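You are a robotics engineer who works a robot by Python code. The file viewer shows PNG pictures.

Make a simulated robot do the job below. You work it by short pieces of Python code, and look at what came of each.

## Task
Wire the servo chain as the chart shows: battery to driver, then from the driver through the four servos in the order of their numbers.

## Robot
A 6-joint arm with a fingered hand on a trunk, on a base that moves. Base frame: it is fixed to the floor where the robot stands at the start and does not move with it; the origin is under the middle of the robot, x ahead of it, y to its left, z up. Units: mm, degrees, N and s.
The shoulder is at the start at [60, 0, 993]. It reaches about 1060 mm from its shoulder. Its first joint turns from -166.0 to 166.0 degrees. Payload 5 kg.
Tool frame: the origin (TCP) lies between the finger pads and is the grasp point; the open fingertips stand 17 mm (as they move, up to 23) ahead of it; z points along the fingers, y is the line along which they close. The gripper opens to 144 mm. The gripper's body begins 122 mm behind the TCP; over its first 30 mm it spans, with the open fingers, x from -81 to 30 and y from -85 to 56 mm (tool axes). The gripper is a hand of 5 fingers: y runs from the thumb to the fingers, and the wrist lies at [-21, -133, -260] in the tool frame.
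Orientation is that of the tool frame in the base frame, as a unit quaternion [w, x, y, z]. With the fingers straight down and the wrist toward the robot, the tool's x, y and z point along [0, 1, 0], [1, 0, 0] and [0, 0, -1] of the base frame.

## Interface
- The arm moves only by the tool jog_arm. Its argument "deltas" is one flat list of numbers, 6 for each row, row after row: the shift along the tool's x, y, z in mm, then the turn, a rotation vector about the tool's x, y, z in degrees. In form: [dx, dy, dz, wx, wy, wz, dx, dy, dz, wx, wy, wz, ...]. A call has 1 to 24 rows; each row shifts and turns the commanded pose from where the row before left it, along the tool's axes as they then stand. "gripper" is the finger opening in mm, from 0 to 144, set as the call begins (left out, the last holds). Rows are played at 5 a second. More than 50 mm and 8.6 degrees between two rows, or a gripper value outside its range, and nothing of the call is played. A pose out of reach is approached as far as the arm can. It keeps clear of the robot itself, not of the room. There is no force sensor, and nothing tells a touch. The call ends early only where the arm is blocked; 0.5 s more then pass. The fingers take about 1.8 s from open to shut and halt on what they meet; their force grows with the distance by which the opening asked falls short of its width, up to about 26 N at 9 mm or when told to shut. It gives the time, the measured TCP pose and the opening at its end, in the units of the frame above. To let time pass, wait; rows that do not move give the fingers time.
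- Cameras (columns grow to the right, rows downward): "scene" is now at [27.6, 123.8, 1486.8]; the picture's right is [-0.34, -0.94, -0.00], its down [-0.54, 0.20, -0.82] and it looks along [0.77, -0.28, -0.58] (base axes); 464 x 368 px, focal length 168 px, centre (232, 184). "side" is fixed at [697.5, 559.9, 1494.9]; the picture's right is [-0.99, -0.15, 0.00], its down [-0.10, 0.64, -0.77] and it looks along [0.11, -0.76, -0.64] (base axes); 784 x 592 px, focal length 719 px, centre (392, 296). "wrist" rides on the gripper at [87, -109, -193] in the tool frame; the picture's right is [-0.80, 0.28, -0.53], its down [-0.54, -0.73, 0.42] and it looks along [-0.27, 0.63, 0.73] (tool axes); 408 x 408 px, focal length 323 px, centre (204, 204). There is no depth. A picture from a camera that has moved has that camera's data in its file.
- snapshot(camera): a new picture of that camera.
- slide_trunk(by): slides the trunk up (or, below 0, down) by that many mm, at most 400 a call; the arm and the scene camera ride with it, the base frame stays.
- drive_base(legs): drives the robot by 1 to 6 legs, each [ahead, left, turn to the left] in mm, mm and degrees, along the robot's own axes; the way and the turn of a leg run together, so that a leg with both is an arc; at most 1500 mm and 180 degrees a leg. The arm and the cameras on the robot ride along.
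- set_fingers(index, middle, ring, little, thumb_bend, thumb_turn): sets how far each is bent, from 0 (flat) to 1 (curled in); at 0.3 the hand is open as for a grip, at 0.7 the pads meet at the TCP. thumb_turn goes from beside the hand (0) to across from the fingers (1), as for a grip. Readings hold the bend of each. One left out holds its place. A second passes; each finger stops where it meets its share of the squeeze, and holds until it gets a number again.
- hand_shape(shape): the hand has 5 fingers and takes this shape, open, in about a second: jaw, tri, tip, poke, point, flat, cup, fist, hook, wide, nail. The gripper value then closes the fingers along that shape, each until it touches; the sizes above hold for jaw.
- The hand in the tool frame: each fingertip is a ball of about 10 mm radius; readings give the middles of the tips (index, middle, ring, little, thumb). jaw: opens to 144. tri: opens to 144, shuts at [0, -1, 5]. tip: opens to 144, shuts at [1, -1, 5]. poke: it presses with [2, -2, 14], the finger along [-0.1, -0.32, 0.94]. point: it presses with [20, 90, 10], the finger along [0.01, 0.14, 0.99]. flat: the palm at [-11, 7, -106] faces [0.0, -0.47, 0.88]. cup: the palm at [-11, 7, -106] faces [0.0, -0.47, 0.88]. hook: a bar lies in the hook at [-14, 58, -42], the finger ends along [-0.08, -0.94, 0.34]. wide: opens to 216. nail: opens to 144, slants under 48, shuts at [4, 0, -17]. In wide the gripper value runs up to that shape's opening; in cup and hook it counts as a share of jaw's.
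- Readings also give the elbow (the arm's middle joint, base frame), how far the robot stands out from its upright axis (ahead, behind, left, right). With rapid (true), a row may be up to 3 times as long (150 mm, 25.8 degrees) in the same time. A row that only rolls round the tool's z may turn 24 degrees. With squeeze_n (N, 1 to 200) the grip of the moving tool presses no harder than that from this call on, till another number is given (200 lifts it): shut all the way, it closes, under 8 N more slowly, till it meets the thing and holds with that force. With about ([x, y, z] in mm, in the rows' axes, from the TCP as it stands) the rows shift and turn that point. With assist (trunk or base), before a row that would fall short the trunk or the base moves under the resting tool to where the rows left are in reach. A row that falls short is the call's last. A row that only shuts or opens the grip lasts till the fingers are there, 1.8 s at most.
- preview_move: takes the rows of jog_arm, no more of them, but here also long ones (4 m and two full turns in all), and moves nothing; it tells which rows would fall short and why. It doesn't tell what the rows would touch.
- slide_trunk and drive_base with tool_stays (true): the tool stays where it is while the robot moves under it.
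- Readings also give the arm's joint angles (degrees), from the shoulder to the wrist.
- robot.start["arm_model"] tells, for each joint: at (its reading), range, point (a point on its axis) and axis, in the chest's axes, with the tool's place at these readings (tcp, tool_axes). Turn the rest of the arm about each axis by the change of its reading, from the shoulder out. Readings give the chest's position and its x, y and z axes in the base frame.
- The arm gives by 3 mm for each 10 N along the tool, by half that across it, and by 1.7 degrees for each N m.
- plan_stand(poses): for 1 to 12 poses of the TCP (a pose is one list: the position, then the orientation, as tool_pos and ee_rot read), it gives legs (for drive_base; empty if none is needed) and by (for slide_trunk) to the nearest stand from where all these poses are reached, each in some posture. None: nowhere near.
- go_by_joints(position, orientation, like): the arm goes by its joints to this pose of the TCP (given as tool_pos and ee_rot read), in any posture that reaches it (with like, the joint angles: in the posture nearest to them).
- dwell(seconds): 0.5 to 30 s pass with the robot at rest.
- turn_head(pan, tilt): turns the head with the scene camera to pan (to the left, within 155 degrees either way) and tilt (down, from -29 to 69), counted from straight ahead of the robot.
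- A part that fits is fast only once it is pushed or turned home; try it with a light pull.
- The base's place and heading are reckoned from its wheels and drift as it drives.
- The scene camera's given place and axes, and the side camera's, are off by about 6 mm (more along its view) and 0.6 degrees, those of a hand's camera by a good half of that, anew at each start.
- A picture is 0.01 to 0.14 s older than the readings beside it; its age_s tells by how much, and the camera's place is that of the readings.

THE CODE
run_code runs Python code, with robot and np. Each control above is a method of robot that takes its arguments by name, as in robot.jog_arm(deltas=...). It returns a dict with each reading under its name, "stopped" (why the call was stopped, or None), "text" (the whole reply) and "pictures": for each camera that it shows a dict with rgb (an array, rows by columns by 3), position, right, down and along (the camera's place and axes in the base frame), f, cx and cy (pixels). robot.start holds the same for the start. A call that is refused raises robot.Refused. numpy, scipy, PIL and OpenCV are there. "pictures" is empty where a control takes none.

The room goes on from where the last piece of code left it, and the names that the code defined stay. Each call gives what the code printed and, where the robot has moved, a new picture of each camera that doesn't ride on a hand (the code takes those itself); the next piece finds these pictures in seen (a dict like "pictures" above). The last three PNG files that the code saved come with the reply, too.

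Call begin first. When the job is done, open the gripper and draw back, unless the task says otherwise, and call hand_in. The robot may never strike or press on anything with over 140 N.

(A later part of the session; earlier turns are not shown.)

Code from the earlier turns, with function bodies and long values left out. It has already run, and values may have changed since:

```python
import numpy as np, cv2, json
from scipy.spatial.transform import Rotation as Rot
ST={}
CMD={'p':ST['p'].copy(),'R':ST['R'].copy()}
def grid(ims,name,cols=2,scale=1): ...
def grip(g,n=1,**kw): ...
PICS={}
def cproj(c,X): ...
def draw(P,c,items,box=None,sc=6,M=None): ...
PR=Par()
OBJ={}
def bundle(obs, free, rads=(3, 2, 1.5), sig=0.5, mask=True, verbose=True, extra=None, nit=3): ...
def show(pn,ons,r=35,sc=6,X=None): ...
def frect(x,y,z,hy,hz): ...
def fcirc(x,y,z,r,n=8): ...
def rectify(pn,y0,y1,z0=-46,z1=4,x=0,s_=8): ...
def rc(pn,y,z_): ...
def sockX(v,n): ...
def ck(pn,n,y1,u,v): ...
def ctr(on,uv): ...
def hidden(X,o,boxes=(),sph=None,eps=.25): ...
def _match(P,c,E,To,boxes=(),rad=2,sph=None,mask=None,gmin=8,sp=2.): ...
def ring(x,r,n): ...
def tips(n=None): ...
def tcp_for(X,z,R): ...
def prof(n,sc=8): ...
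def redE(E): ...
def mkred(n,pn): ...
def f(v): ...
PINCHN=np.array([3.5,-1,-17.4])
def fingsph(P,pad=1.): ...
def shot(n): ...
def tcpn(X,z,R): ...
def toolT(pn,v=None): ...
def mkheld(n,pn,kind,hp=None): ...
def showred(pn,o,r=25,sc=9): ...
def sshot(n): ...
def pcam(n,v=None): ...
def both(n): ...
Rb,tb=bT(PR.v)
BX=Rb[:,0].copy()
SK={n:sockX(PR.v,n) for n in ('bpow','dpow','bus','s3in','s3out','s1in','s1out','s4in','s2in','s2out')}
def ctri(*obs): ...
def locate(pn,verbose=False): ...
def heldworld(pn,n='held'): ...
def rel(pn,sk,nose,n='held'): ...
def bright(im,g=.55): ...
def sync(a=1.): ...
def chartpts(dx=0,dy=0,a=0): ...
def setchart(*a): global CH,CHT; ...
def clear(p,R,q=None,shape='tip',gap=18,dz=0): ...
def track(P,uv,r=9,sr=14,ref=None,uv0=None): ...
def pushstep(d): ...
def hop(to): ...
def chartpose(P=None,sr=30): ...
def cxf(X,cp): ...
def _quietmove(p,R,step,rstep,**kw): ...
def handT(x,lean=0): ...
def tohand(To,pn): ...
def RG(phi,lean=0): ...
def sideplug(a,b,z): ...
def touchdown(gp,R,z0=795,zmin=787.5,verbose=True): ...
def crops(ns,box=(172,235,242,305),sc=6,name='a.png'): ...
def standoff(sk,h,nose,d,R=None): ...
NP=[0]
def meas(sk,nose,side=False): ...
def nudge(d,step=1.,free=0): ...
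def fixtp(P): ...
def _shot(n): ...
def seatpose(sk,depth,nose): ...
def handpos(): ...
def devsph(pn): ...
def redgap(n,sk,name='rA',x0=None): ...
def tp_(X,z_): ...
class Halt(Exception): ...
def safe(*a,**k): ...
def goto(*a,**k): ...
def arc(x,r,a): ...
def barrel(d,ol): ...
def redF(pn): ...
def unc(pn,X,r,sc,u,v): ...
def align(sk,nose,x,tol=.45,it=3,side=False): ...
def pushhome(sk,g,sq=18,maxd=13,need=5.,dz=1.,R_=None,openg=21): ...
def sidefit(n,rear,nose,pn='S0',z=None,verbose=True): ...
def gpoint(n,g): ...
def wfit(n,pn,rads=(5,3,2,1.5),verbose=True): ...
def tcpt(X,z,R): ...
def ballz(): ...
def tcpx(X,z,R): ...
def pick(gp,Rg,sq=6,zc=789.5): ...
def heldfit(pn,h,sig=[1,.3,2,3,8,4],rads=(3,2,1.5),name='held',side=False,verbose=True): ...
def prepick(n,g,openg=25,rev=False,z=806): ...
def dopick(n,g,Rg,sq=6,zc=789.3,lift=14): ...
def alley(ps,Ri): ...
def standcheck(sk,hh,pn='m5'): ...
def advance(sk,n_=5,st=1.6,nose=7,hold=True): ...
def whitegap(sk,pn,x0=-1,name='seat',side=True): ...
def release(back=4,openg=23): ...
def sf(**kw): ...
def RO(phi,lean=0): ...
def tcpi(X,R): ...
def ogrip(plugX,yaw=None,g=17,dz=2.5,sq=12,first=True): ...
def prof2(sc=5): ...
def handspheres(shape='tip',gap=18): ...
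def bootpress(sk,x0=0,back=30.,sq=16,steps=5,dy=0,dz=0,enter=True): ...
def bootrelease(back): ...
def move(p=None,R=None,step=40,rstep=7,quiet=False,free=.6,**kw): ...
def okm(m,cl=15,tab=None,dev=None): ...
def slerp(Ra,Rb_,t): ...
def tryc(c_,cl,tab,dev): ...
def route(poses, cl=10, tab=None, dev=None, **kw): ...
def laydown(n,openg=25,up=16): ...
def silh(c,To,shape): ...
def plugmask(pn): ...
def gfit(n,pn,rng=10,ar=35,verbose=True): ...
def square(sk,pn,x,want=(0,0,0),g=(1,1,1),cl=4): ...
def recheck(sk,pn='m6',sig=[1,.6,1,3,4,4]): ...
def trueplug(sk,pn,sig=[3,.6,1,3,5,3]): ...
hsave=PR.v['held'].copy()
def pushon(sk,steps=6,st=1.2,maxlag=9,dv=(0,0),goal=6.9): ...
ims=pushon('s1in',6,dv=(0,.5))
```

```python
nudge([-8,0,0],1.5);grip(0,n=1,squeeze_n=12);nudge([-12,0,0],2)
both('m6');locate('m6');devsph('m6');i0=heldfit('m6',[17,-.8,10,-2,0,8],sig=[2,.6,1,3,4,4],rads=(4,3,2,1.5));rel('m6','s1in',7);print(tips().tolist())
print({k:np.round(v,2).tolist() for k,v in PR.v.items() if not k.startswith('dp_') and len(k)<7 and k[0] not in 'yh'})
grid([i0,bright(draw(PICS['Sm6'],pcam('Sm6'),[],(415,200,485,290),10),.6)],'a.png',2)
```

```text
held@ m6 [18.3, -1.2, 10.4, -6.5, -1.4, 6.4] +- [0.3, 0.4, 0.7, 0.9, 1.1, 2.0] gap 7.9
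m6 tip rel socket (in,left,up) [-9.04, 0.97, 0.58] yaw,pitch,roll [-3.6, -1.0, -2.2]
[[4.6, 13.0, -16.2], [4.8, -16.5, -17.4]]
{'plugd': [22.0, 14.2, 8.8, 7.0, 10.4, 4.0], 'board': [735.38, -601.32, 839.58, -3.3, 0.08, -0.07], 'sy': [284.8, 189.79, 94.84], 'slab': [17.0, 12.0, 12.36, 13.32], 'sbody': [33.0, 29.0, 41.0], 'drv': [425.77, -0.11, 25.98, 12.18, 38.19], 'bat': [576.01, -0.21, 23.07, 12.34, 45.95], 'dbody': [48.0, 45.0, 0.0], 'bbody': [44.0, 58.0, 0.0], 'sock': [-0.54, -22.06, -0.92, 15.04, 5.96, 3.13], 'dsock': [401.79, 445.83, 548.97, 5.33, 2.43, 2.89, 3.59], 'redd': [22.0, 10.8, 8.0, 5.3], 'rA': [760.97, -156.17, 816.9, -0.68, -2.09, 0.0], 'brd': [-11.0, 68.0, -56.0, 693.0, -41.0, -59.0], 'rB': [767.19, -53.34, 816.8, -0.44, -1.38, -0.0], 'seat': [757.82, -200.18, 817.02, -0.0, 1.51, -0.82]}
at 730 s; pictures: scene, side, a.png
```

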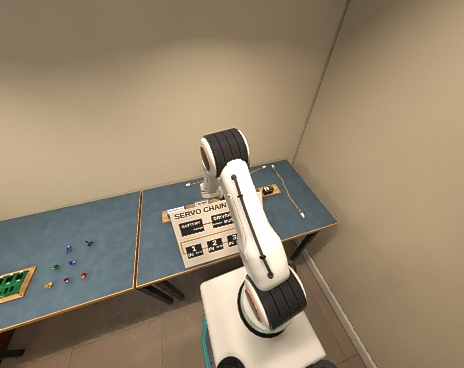

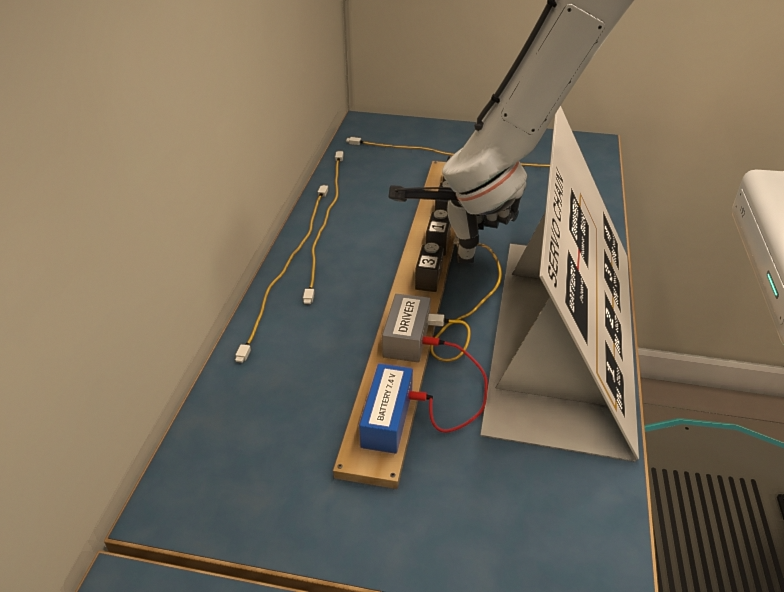

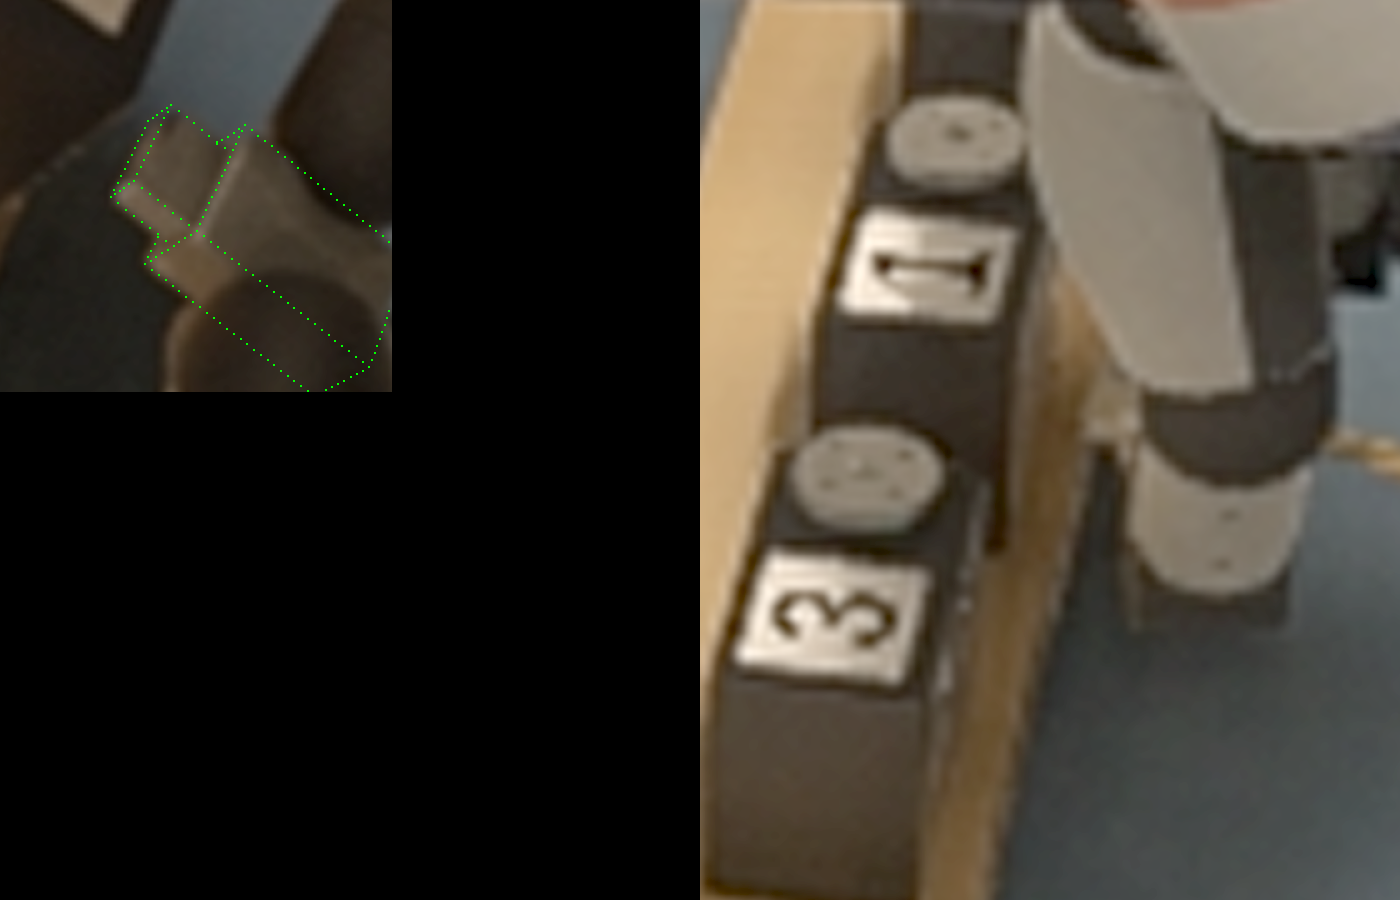

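```python
SK0={k:v.copy() for k,v in SK.items()}
SK['s1in']=SK0['s1in']+Rb@[0,-.4,1.0]
square('s1in','m6',-9,g=(1,.5,.3))
i0=recheck('s1in')
n,d=align('s1in',7,-5,tol=.5);n,d=align('s1in',7,-2,tol=.35)
def trueplug(sk,pn,sig=[2,.6,1,3,5,3],x0=None):
    h=PR.v['held'].copy()
    if x0 is not None: h[0]+=x0
    PR.add('h2',h,sig);o=mkheld('h2',pn,'white');bundle([o],['h2'],rads=(2,1.5),verbose=False)
    R,t=heldworld(pn,'h2');d=Rb.T@(t+R[:,0]*7-SK[sk]);a=Rot.from_matrix(Rb.T@R).as_euler('ZYX',degrees=True)
    print('  tip',np.round(d,1).tolist(),'ang',np.round(a,1).tolist(),'give %.1f'%(PR.v['h2'][0]-PR.v['held'][0]),'lag',np.round(Rb.T@(ST['p']-CMD['p']),1).tolist(),'gap',PICS[pn]['gap']);return d,a,o
def pushon(sk,steps=6,st=1.2,maxlag=6,dv=(0,0),goal=6.9,x0=0):
    ims=[]
    for i in range(steps):
        nudge([st,dv[0] if i==0 else 0,dv[1] if i==0 else 0],1);NP[0]+=1;n='k%d'%NP[0];shot(n);locate(n);devsph(n)
        R,t=heldworld(n);print(n,'hand',np.round(Rb.T@(t+R[:,0]*7-SK[sk]),1),end='');d,a,o=trueplug(sk,n,x0=x0);x0=PR.v['h2'][0]-PR.v['held'][0]-.2;ims.append(bright(show(n,[o[1]],28,7),.6))
        lag=-(Rb.T@(ST['p']-CMD['p']))[0]
        if lag>maxlag or (d[0]>goal and lag>4): break
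    return ims
ims=pushon('s1in',7,1.3,maxlag=4);grid(ims,'a.png',4)
```

```text
square {'chart': 10, 'dev': 13, 'table': 30, 'wall': 222, 'rwall': 430}
  held@ m6 [18.2, -1.3, 10.2, -6.8, -1.7, 6.2] +- [0.3, 0.4, 0.7, 0.8, 1.1, 1.9] gap 7.9
m6 tip rel socket (in,left,up) [-9.22, -0.85, -0.5] yaw,pitch,roll [-0.3, -0.9, -1.9]
k99 tip rel socket (in,left,up) [-9.22, -0.86, -0.51] yaw,pitch,roll [-0.3, -0.9, -1.9]
k100 tip rel socket (in,left,up) [-4.43, -0.57, 0.42] yaw,pitch,roll [-0.3, -0.8, -2.0]
k101 tip rel socket (in,left,up) [-5.58, -0.07, 0.22] yaw,pitch,roll [-0.2, -1.0, -2.0]
k102 tip rel socket (in,left,up) [-5.58, -0.07, 0.23] yaw,pitch,roll [-0.2, -1.0, -2.0]
k103 tip rel socket (in,left,up) [-1.39, 0.55, 0.17] yaw,pitch,roll [-0.2, -0.9, -2.0]
k104 tip rel socket (in,left,up) [-1.66, 0.39, -0.05] yaw,pitch,roll [-0.2, -0.9, -2.0]
k105 tip rel socket (in,left,up) [-2.33, -0.15, 0.29] yaw,pitch,roll [-0.2, -0.9, -2.0]
k106 hand [-1.8 -0.8  0.6]  tip [-2.3, -0.6, -0.1] ang [0.4, -0.1, -2.9] give -0.5 lag [-3.1, 0.6, 0.6] gap 7.9
k107 hand [-0.4 -0.9  0.2]  tip [-1.1, -0.5, -0.6] ang [1.6, 0.8, -4.5] give -0.6 lag [-1.5, -0.0, 0.2] gap 8.1
k108 hand [ 0.5 -0.8  0.4]  tip [-0.0, -0.3, -0.6] ang [1.4, 1.9, -2.2] give -0.5 lag [-1.8, -0.4, 0.8] gap 8.0
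k109 hand [ 1.2 -0.6  0.3]  tip [0.6, -0.0, -0.9] ang [1.0, 2.1, -3.1] give -0.5 lag [-2.1, -0.1, 1.0] gap 8.0
k110 hand [ 2.7 -0.9 -0.6]  tip [1.8, -0.4, -1.7] ang [0.8, 2.1, -4.7] give -0.8 lag [-1.5, 0.5, 0.3] gap 8.0
k111 hand [ 2.7 -0.9 -0.5]  tip [1.9, -0.4, -1.8] ang [0.9, 2.5, -4.3] give -0.8 lag [-2.5, 0.4, 0.5] gap 8.0
k112 hand [ 3.2 -1.1 -0.5]  tip [2.0, -0.6, -1.9] ang [0.6, 3.4, -2.6] give -1.2 lag [-3.5, -0.1, -0.5] gap 8.2
at 739 s; pictures: scene, side, a.png
```

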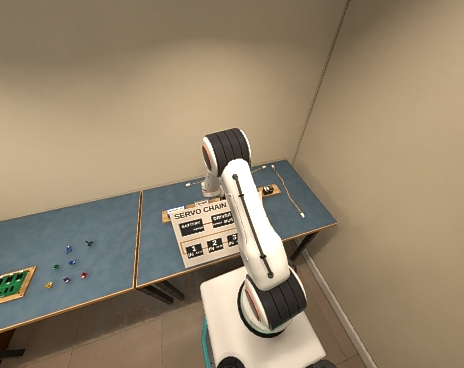

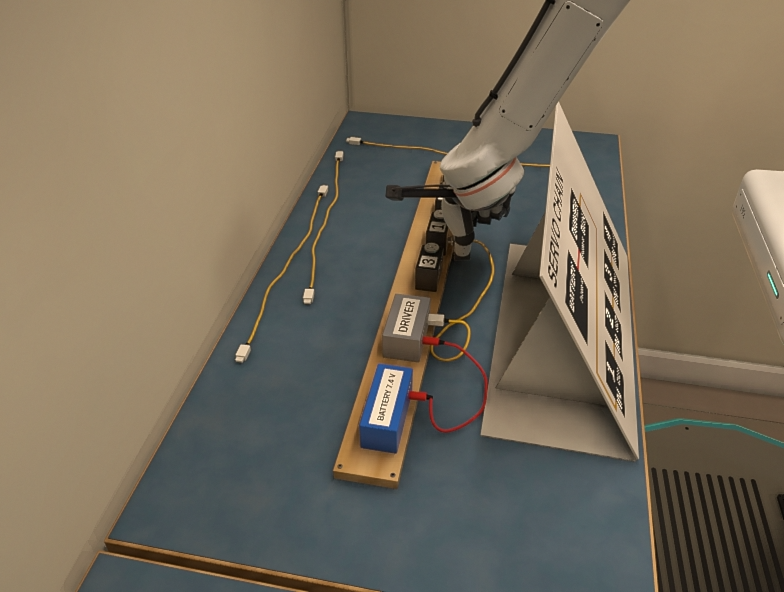

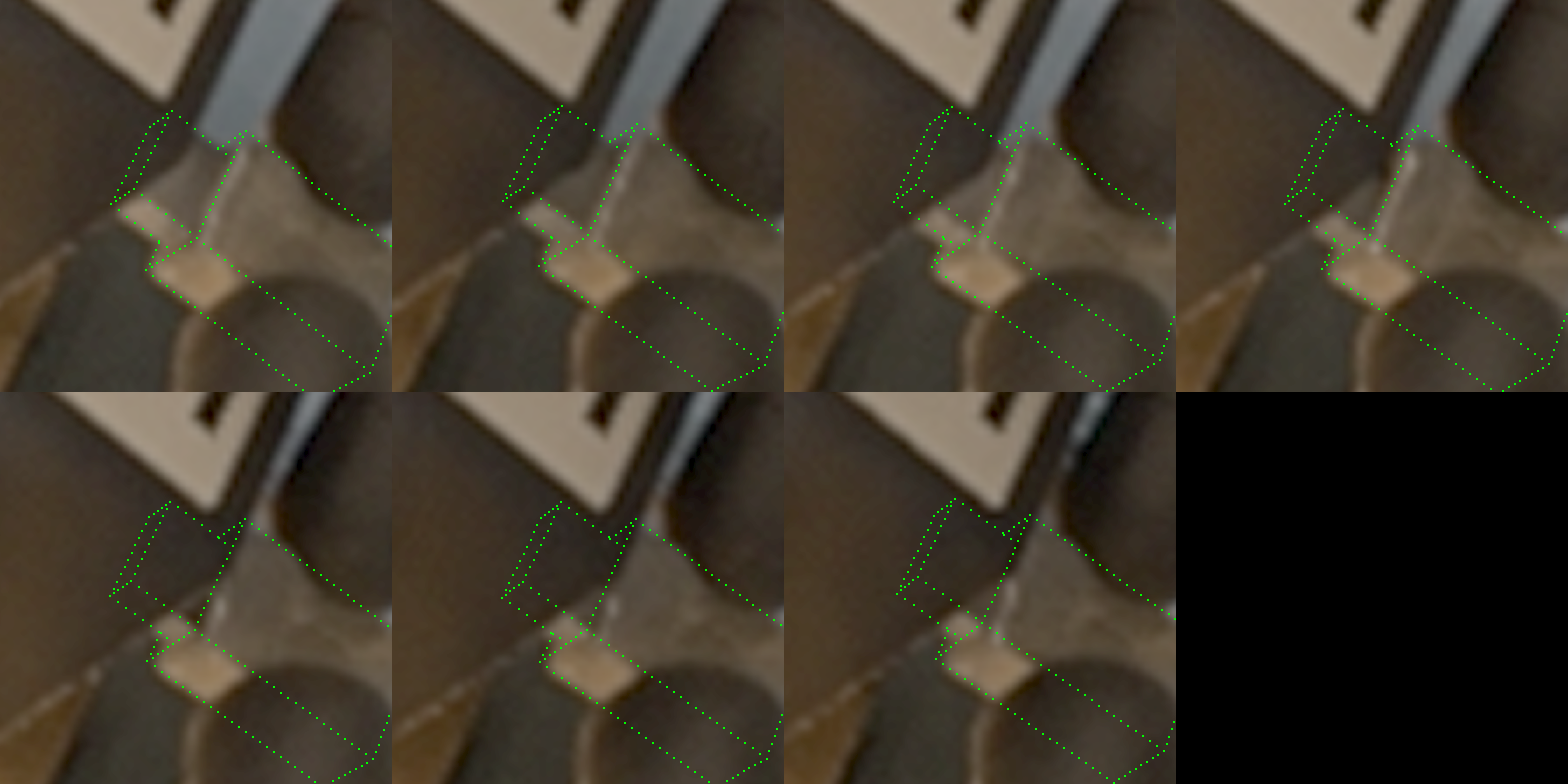

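```python
nudge([-1.5,0,0],1)
L=[]
for n,P in PICS.items():
    try: c=pcam(n)
    except Exception as e: continue
    for sk in ('s1in','bus'):
        v=Rb.T@(c[0]-SK0[sk]);u=cproj(c,SK0[sk][None])[0];dz=(SK0[sk]-c[0])@c[1][:,2]
        if v[0]<-15 and dz>0 and 0<u[0]<P['rgb'].shape[1] and 0<u[1]<P['rgb'].shape[0] and np.linalg.norm(v)<600: L.append((n,sk,np.round(v).tolist(),np.round(u).tolist()))
for l in L: print(l)
```

```text
('h0', 'bus', [-158.0, 108.0, 513.0], [114.0, 315.0])
('h1', 'bus', [-106.0, 136.0, 518.0], [170.0, 249.0])
('h2', 's1in', [-90.0, 63.0, 518.0], [129.0, 232.0])
('h2', 'bus', [-90.0, -135.0, 518.0], [16.0, 154.0])
('s1a', 's1in', [-68.0, 36.0, 128.0], [135.0, 51.0])
('s3a', 's1in', [-54.0, 128.0, 122.0], [91.0, 206.0])
('drva', 's1in', [-65.0, 225.0, 139.0], [12.0, 348.0])
('drva', 'bus', [-65.0, 27.0, 139.0], [132.0, 76.0])
('drvb', 'bus', [-64.0, 84.0, 148.0], [81.0, 168.0])
('batb', 'bus', [-68.0, 199.0, 144.0], [26.0, 314.0])
('bata', 's1in', [-144.0, 412.0, 50.0], [21.0, 292.0])
('bata', 'bus', [-144.0, 214.0, 50.0], [83.0, 210.0])
('batc', 's1in', [-114.0, 418.0, 34.0], [66.0, 264.0])
('batc', 'bus', [-114.0, 221.0, 34.0], [97.0, 193.0])
('p0', 'bus', [-341.0, 393.0, 72.0], [288.0, 236.0])
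('p1', 'bus', [-332.0, 416.0, 72.0], [287.0, 250.0])
('p2', 'bus', [-312.0, 435.0, 71.0], [291.0, 268.0])
('p3', 'bus', [-61.0, 491.0, 257.0], [291.0, 188.0])
at 739 s; pictures: scene, side
```

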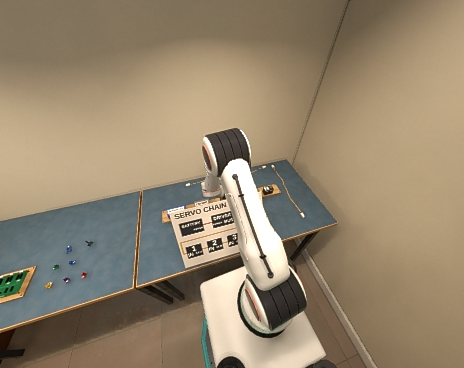

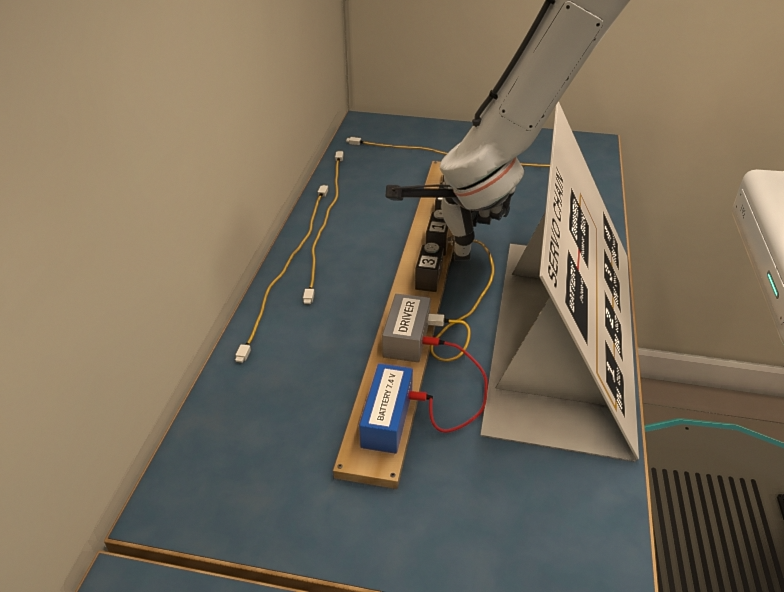

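```python
print([n for n in PICS if not n.startswith(('k','S','m','g'))])
def rc2(pn,yc,s_=10):
    im=rectify(pn,yc-36,yc+36,s_=s_);return bright(im,.75)
ims=[rc2('s1a',189.8),rc2('s3a',284.8),rc2('drva',420),rc2('drvb',420)]
for n,y in (('s4a',94.8),('s2a',0)):
    if n in PICS: ims.append(rc2(n,y))
grid(ims,'a.png',2)
```

```text
['h0', 'h1', 'h2', 'h3', 's2a', 's2c', 'pc', 'pd', 'pe', 's4a', 's1a', 's3a', 'drva', 'drvb', 'batb', 'bata', 'batc', 'i_bat', 'i_drv', 'i_s3', 'i_s1', 'i_s4', 'i_s2', 'r1', 'r2', 't793', 't790', 't788', 't786', 'tip12', 'tip26', 'nail26', 'nail12', 'r3', 'r4', 'r5', 'r6', 'c0', 'c1', 'c2', 'r7', 'v1', 'v2', 'p0', 'p1', 'p2', 'p3', 'r8', 'r9', 'w1', 'f66', 'f75', 'v3', 'v4', 'n0', 'n1']
at 739 s; pictures: a.png
```

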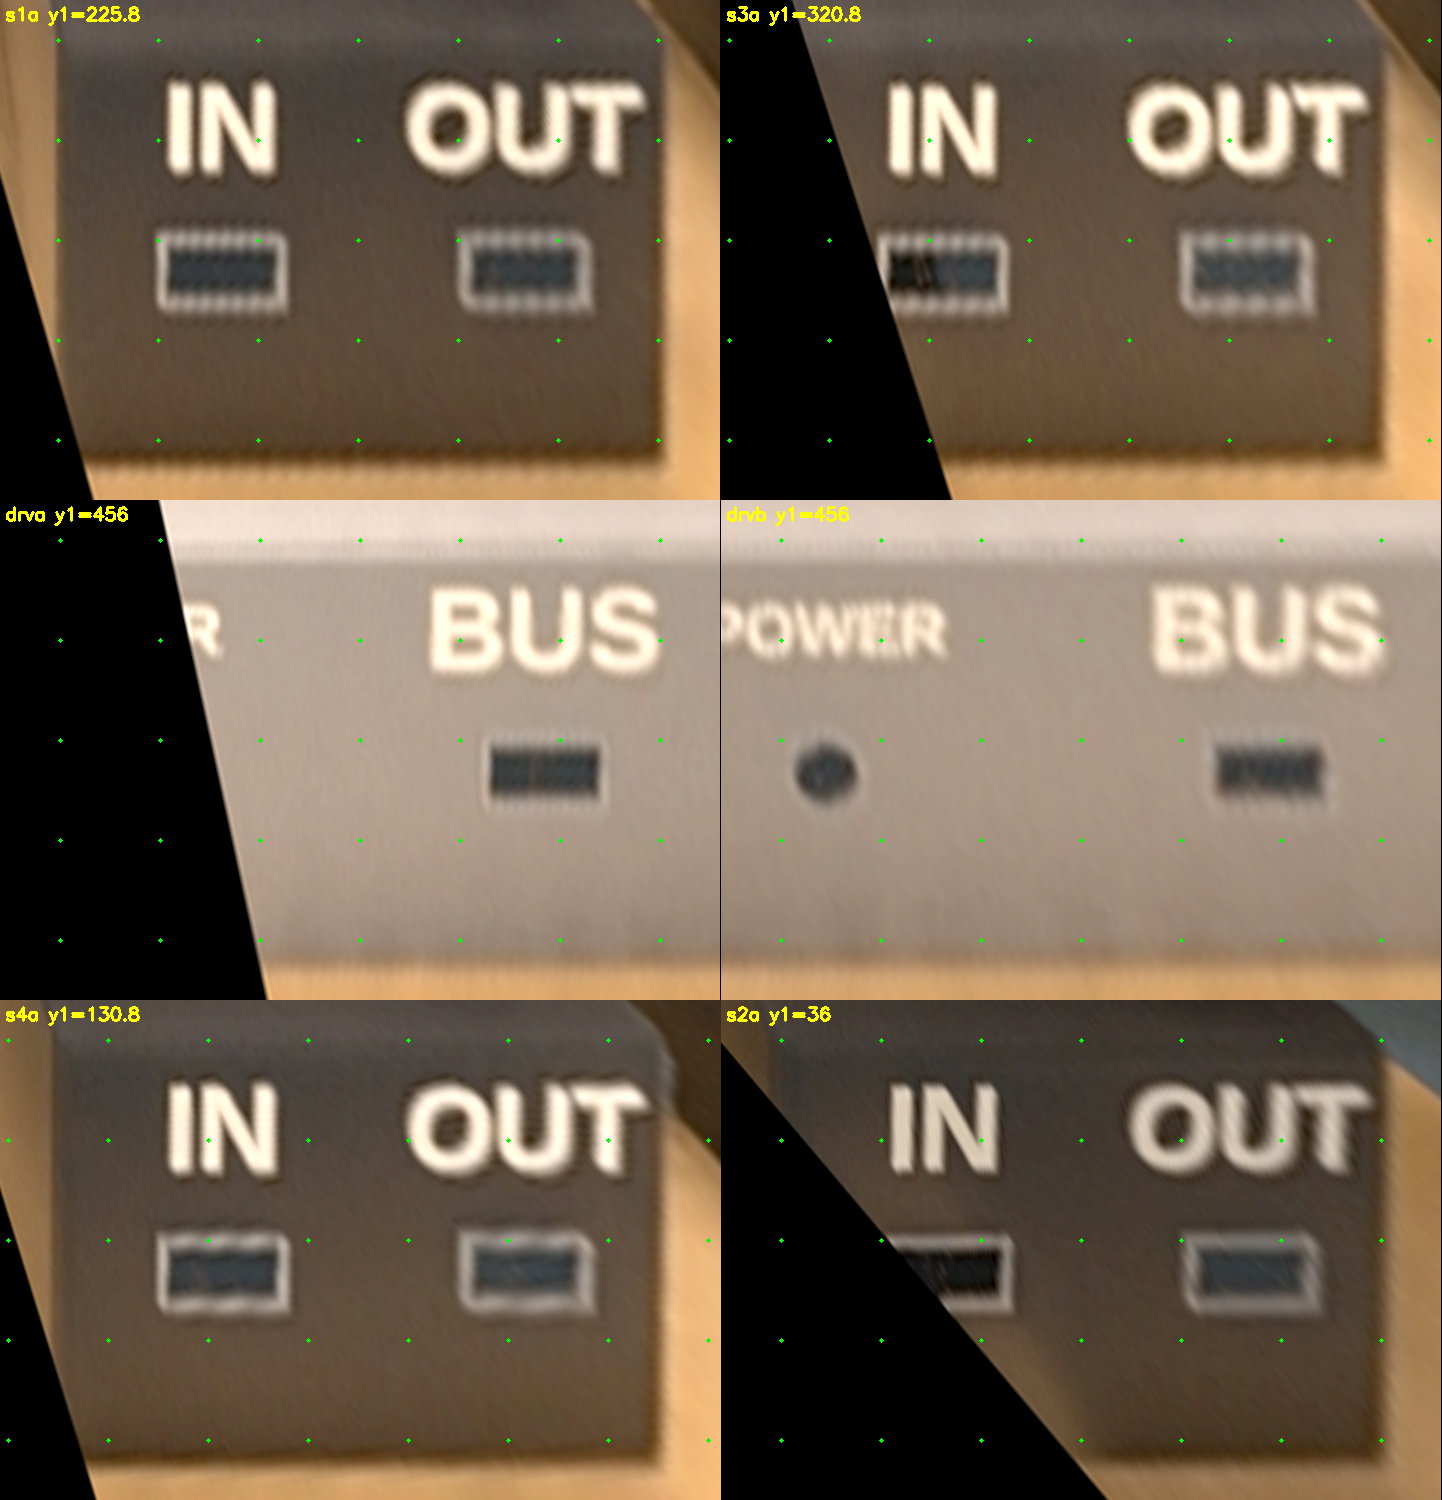

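```python
def norm(pn,box=(168,236,232,282),sc=12):
    im=PICS[pn]['rgb'][box[1]:box[3],box[0]:box[2]].astype(np.float32);lo,hi=np.percentile(im,1),np.percentile(im,99.5)
    im=np.clip((im-lo)/(hi-lo),0,1)**.8*255;im=cv2.resize(im,None,fx=sc,fy=sc,interpolation=cv2.INTER_CUBIC).clip(0,255).astype(np.uint8)
    cv2.putText(im,pn,(5,25),0,.9,(255,255,0),2);return im
grid([norm(n) for n in ('g1','m1','m5','m6','k40','k41')],'a.png',2)
```

```text
at 739 s; pictures: a.png
```

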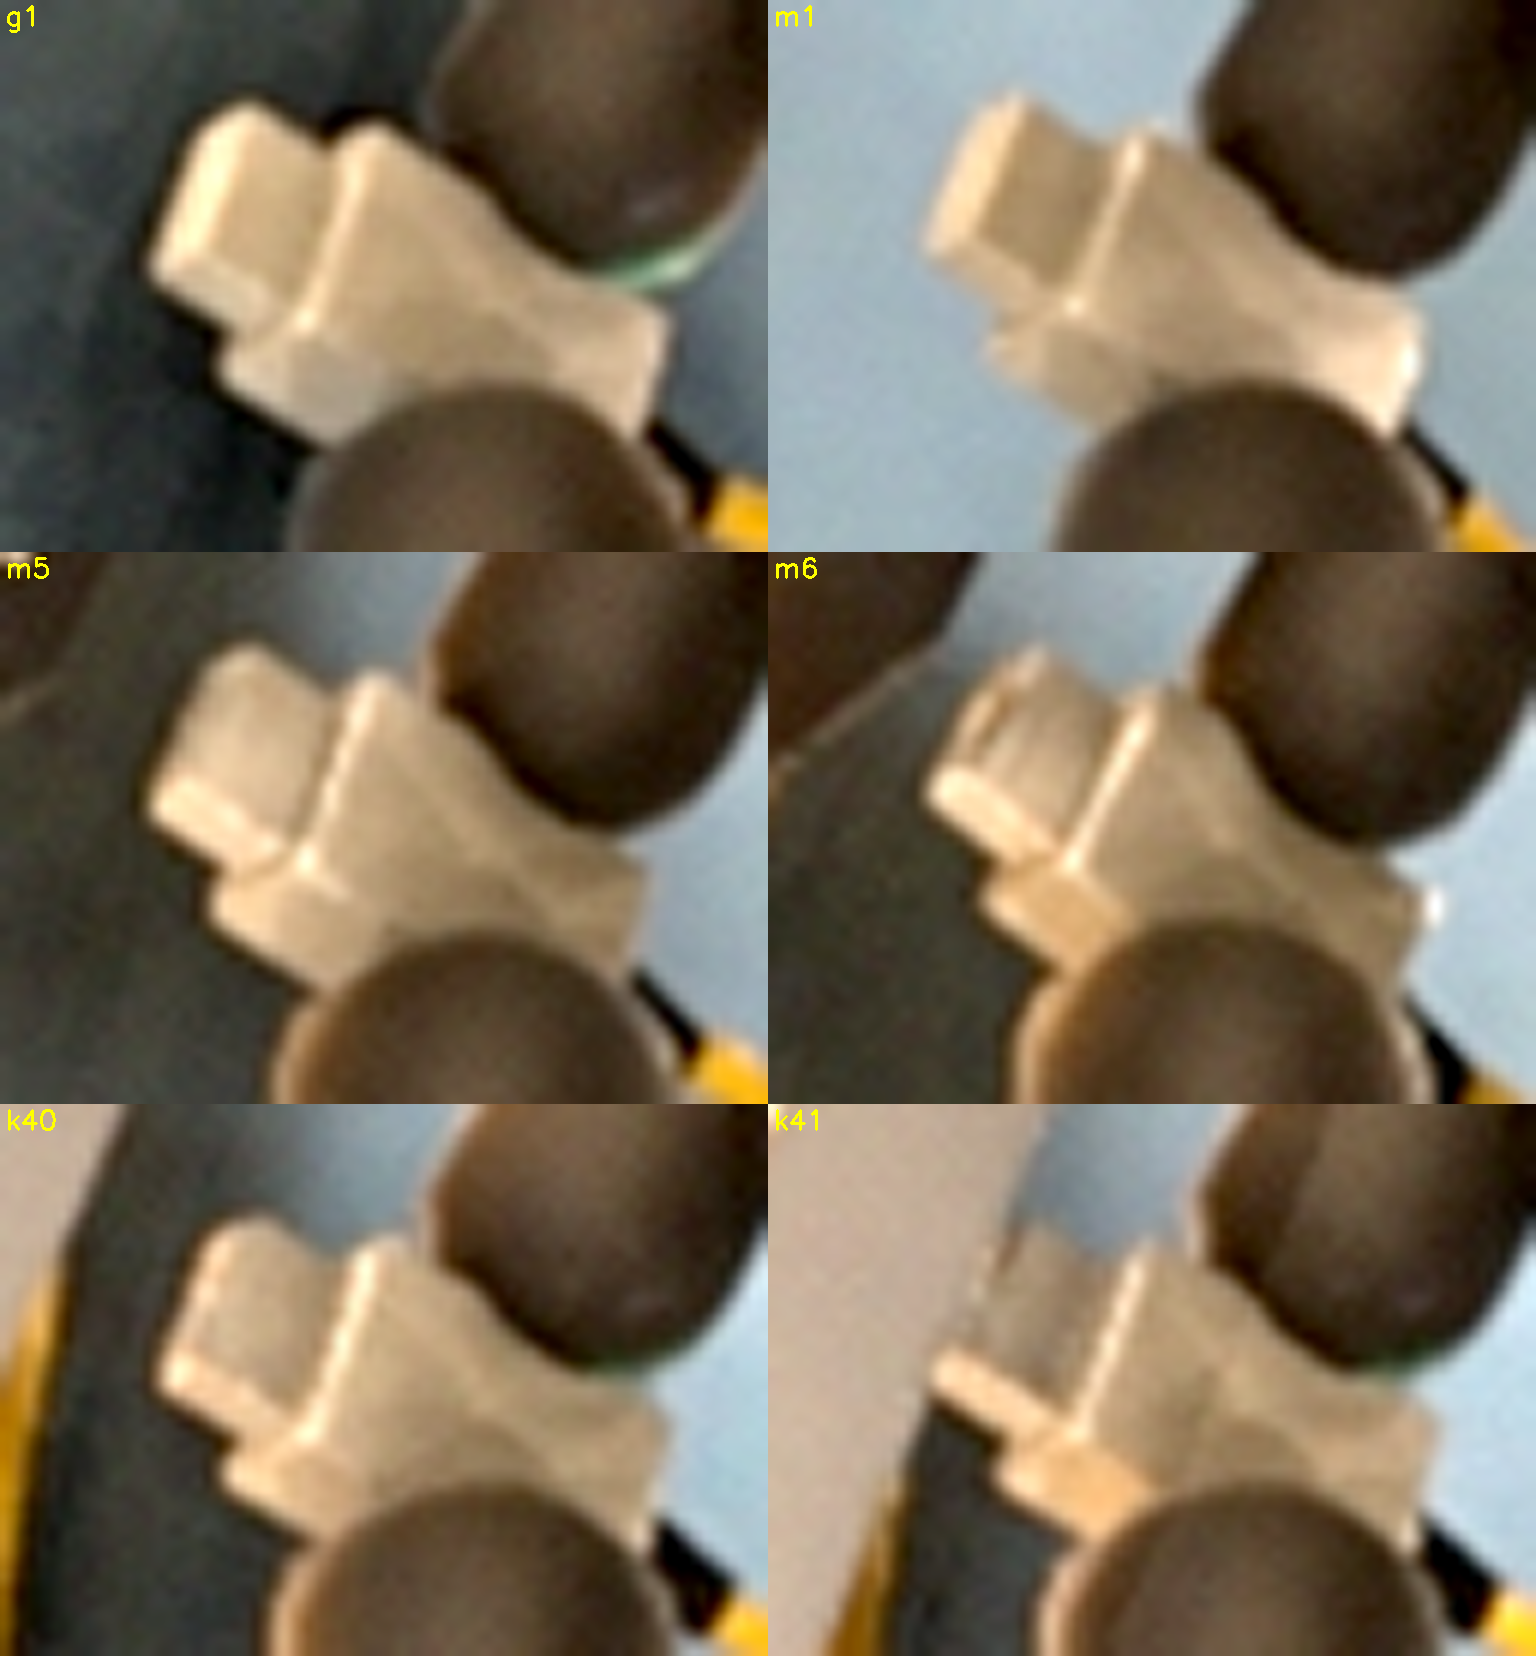

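```python
def rotip(sk,ypr,depth=2.,rstep=1.):
    c=SK[sk]+BX*depth;dR=Rb@Rot.from_euler('ZYX',ypr,degrees=True).as_matrix()@Rb.T
    move(c+dR@(CMD['p']-c),dR@CMD['R'],step=2,rstep=rstep,quiet=True,free=0)
def handang(): return np.round(Rot.from_matrix(Rb.T@ST['R']@np.diag([1.,-1,-1])).as_euler('ZYX',degrees=True),1)
SK['s1in']=SK0['s1in'].copy()
print(handang())
rotip('s1in',[0,0,2.5]);ims=pushon('s1in',1,.01,x0=-.8);rotip('s1in',[0,0,2.5]);print(handang())
ims+=pushon('s1in',4,1.2,maxlag=5,x0=-.8);grid(ims,'a.png',3)
```

```text
[ 6.2  1.5 -8.2]
k113 hand [ 3.7 -1.7  0.3]  tip [2.2, -1.1, -1.2] ang [0.9, 3.0, -1.9] give -1.4 lag [-1.8, -0.1, -0.8] gap 8.2
[ 6.7  0.8 -3.1]
k114 hand [ 3.9 -2.1  0.4]  tip [2.8, -1.7, -0.6] ang [0.6, 2.2, 2.6] give -1.0 lag [-4.0, -0.7, -0.1] gap 8.2
k115 hand [ 4.2 -2.3  0.5]  tip [2.7, -2.3, 0.5] ang [0.5, -0.5, 3.4] give -1.5 lag [-5.0, -0.9, -0.1] gap 8.2
at 743 s; pictures: scene, side, a.png
```

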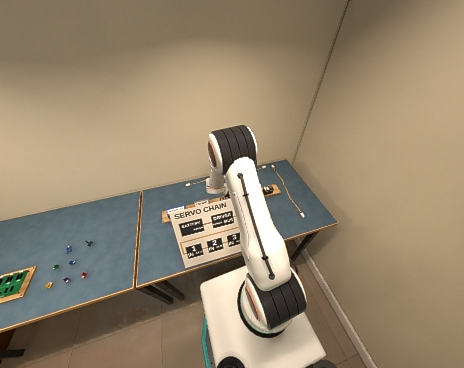

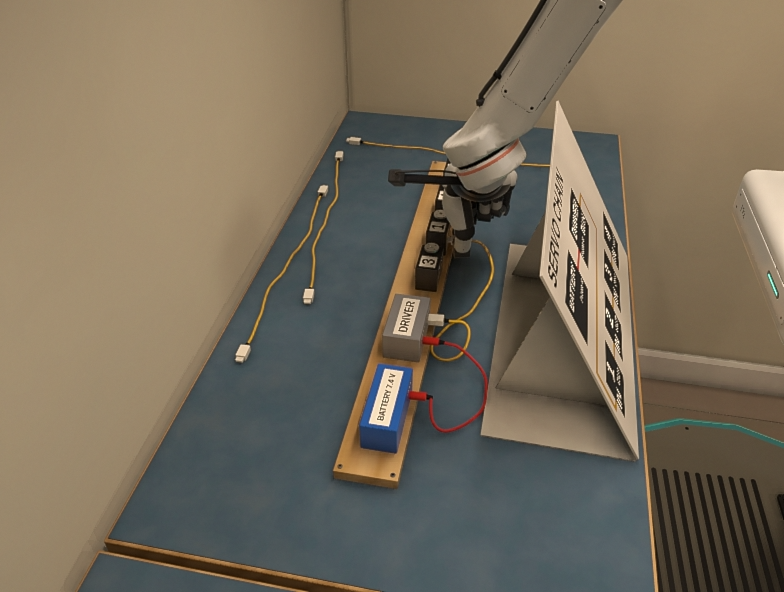

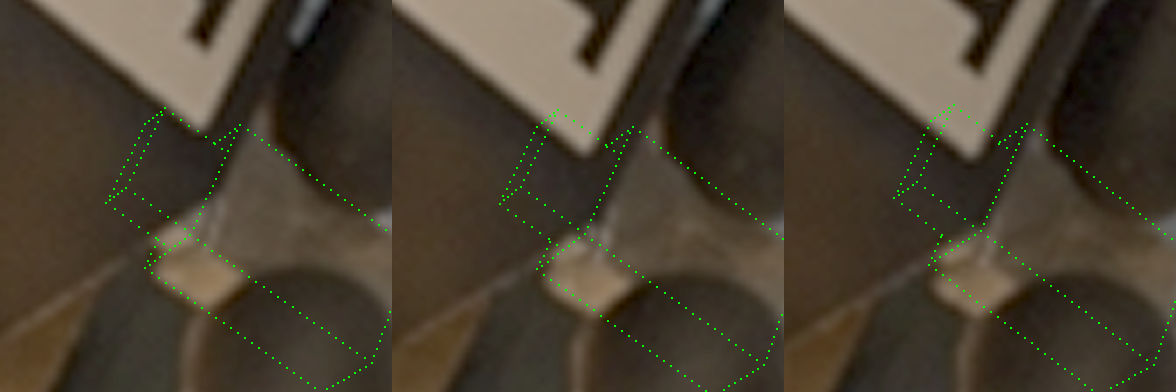

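```python
def look1(sk,x0=0):
    NP[0]+=1;n='k%d'%NP[0];shot(n);locate(n);devsph(n)
    R,t=heldworld(n);h=Rb.T@(t+R[:,0]*7-SK[sk]);print(n,'hand',np.round(h,1),end='');d,a,o=trueplug(sk,n,x0=x0);return n,h,d
nudge([-4.5,.8,-.4],1);n,h,d=look1('s1in',-.5);ns=[n]
for dy in (1,1,1,1,1):
    nudge([0,dy,0],1);n,h,d=look1('s1in',-.5);ns.append(n)
grid([norm(n,sc=8) for n in ns],'a.png',3)
```

```text
k116 hand [ 2.8 -0.7  0.6]  tip [2.3, -0.4, -0.3] ang [0.4, 1.3, 1.4] give -0.4 lag [-1.2, -0.4, 0.4] gap 8.3
k117 hand [ 2.6 -0.4  0.4]  tip [2.3, -0.1, -0.4] ang [0.1, 1.1, 0.3] give -0.2 lag [-1.5, -0.9, -0.1] gap 8.3
k118 hand [2.2 0.1 0.2]  tip [2.2, 0.1, -0.3] ang [-1.3, 1.2, 0.6] give 0.0 lag [-0.8, -2.1, 1.0] gap 8.2
k119 hand [1.9 1.3 0.4]  tip [1.7, 1.3, 0.1] ang [-0.7, -0.1, 0.4] give -0.2 lag [-2.0, -1.2, 0.0] gap 8.2
k120 hand [2.1 1.6 0.4]  tip [1.5, 1.7, 0.3] ang [0.5, -0.9, -0.2] give -0.6 lag [-1.8, -1.7, 0.1] gap 8.3
k121 hand [1.9 2.3 0. ]  tip [1.6, 1.9, 0.6] ang [-1.0, -1.7, 1.5] give -0.3 lag [-1.6, -3.3, -0.6] gap 8.4
at 746 s; pictures: scene, side, a.png
```

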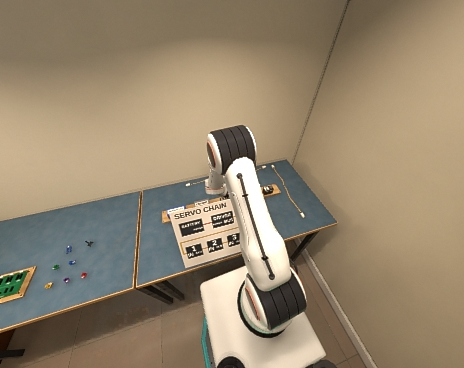

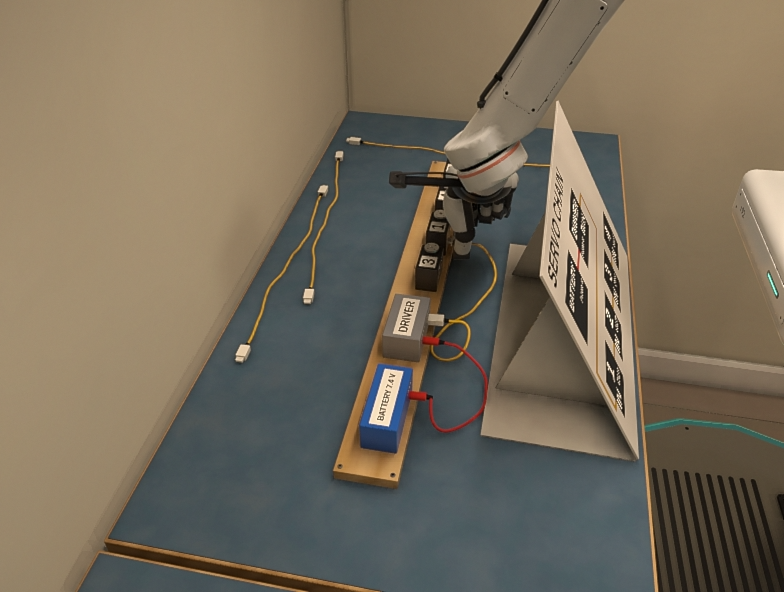

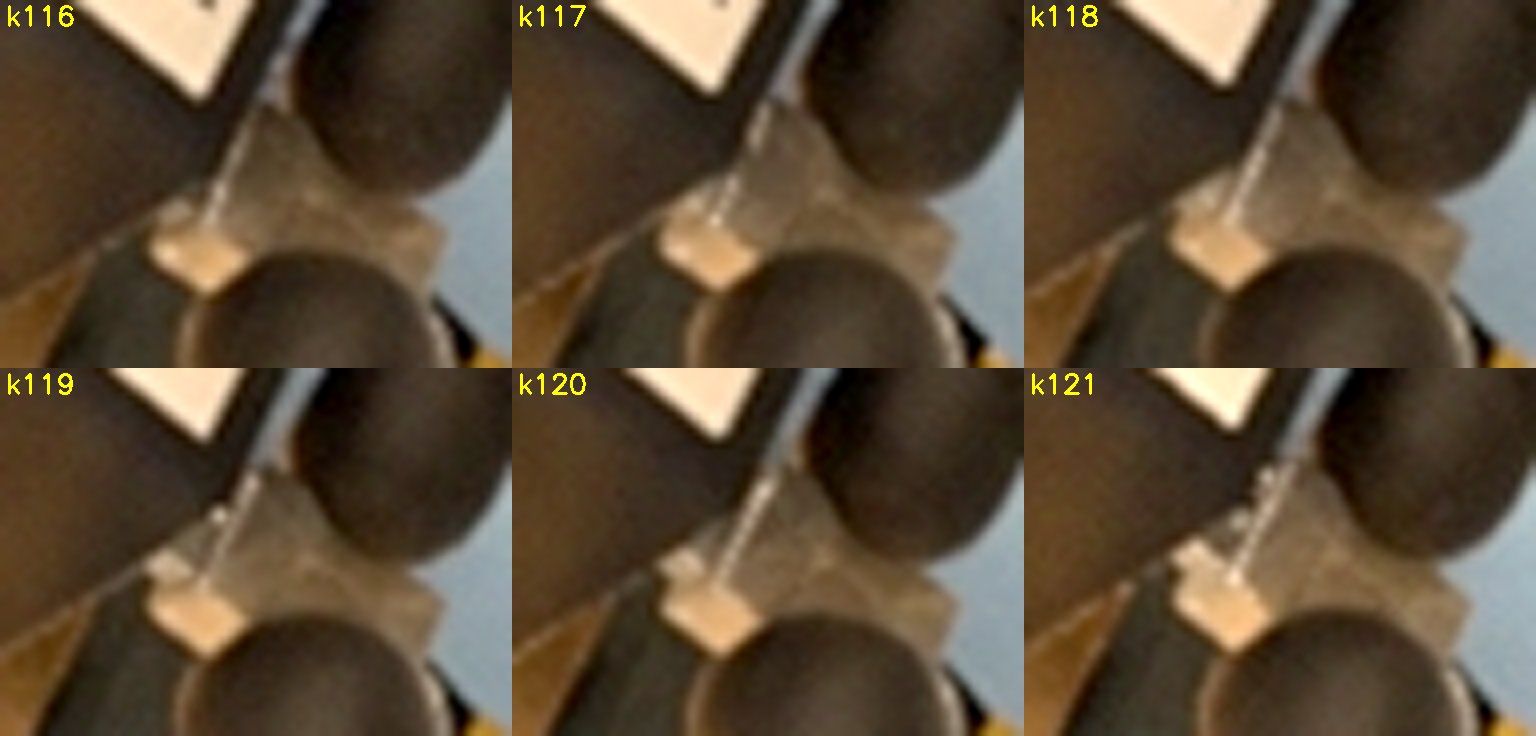

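```python
nudge([-3,-2.5,0],1);nudge([-9,-1,0],2)
both('m6');locate('m6',True);devsph('m6');i0=heldfit('m6',[18.2,-1.2,10.2,-6.5,-1.4,4],sig=[2,.6,1,3,4,2],rads=(3,2,1.5));rel('m6','s1in',7);print(tips().tolist(),handang())
c=pcam('m6');items=[OBJ[o][1](PR.v)+((0,255,0),) for o in ('s3','s1','s4','s2')]
im=draw(PICS['m6'],c,items,(20,90,250,330),6)
grid([bright(im,.7)],'a.png',1)
```

```text
m6 dp [-0.36, 1.44, 1.57, 0.26, 0.05, 0.0] [0.11, 0.07, 0.18, 0.04, 0.18, 0.02]
  held@ m6 [17.5, -1.2, 9.7, -5.5, -1.1, 3.8] +- [0.3, 0.4, 0.7, 1.0, 1.3, 1.4] gap 8.3
m6 tip rel socket (in,left,up) [-9.32, 0.76, -0.84] yaw,pitch,roll [1.1, -0.3, 0.8]
[[5.1, 13.2, -16.3], [4.2, -16.2, -17.6]] [ 6.5  0.9 -3.1]
at 749 s; pictures: scene, side, a.png
```

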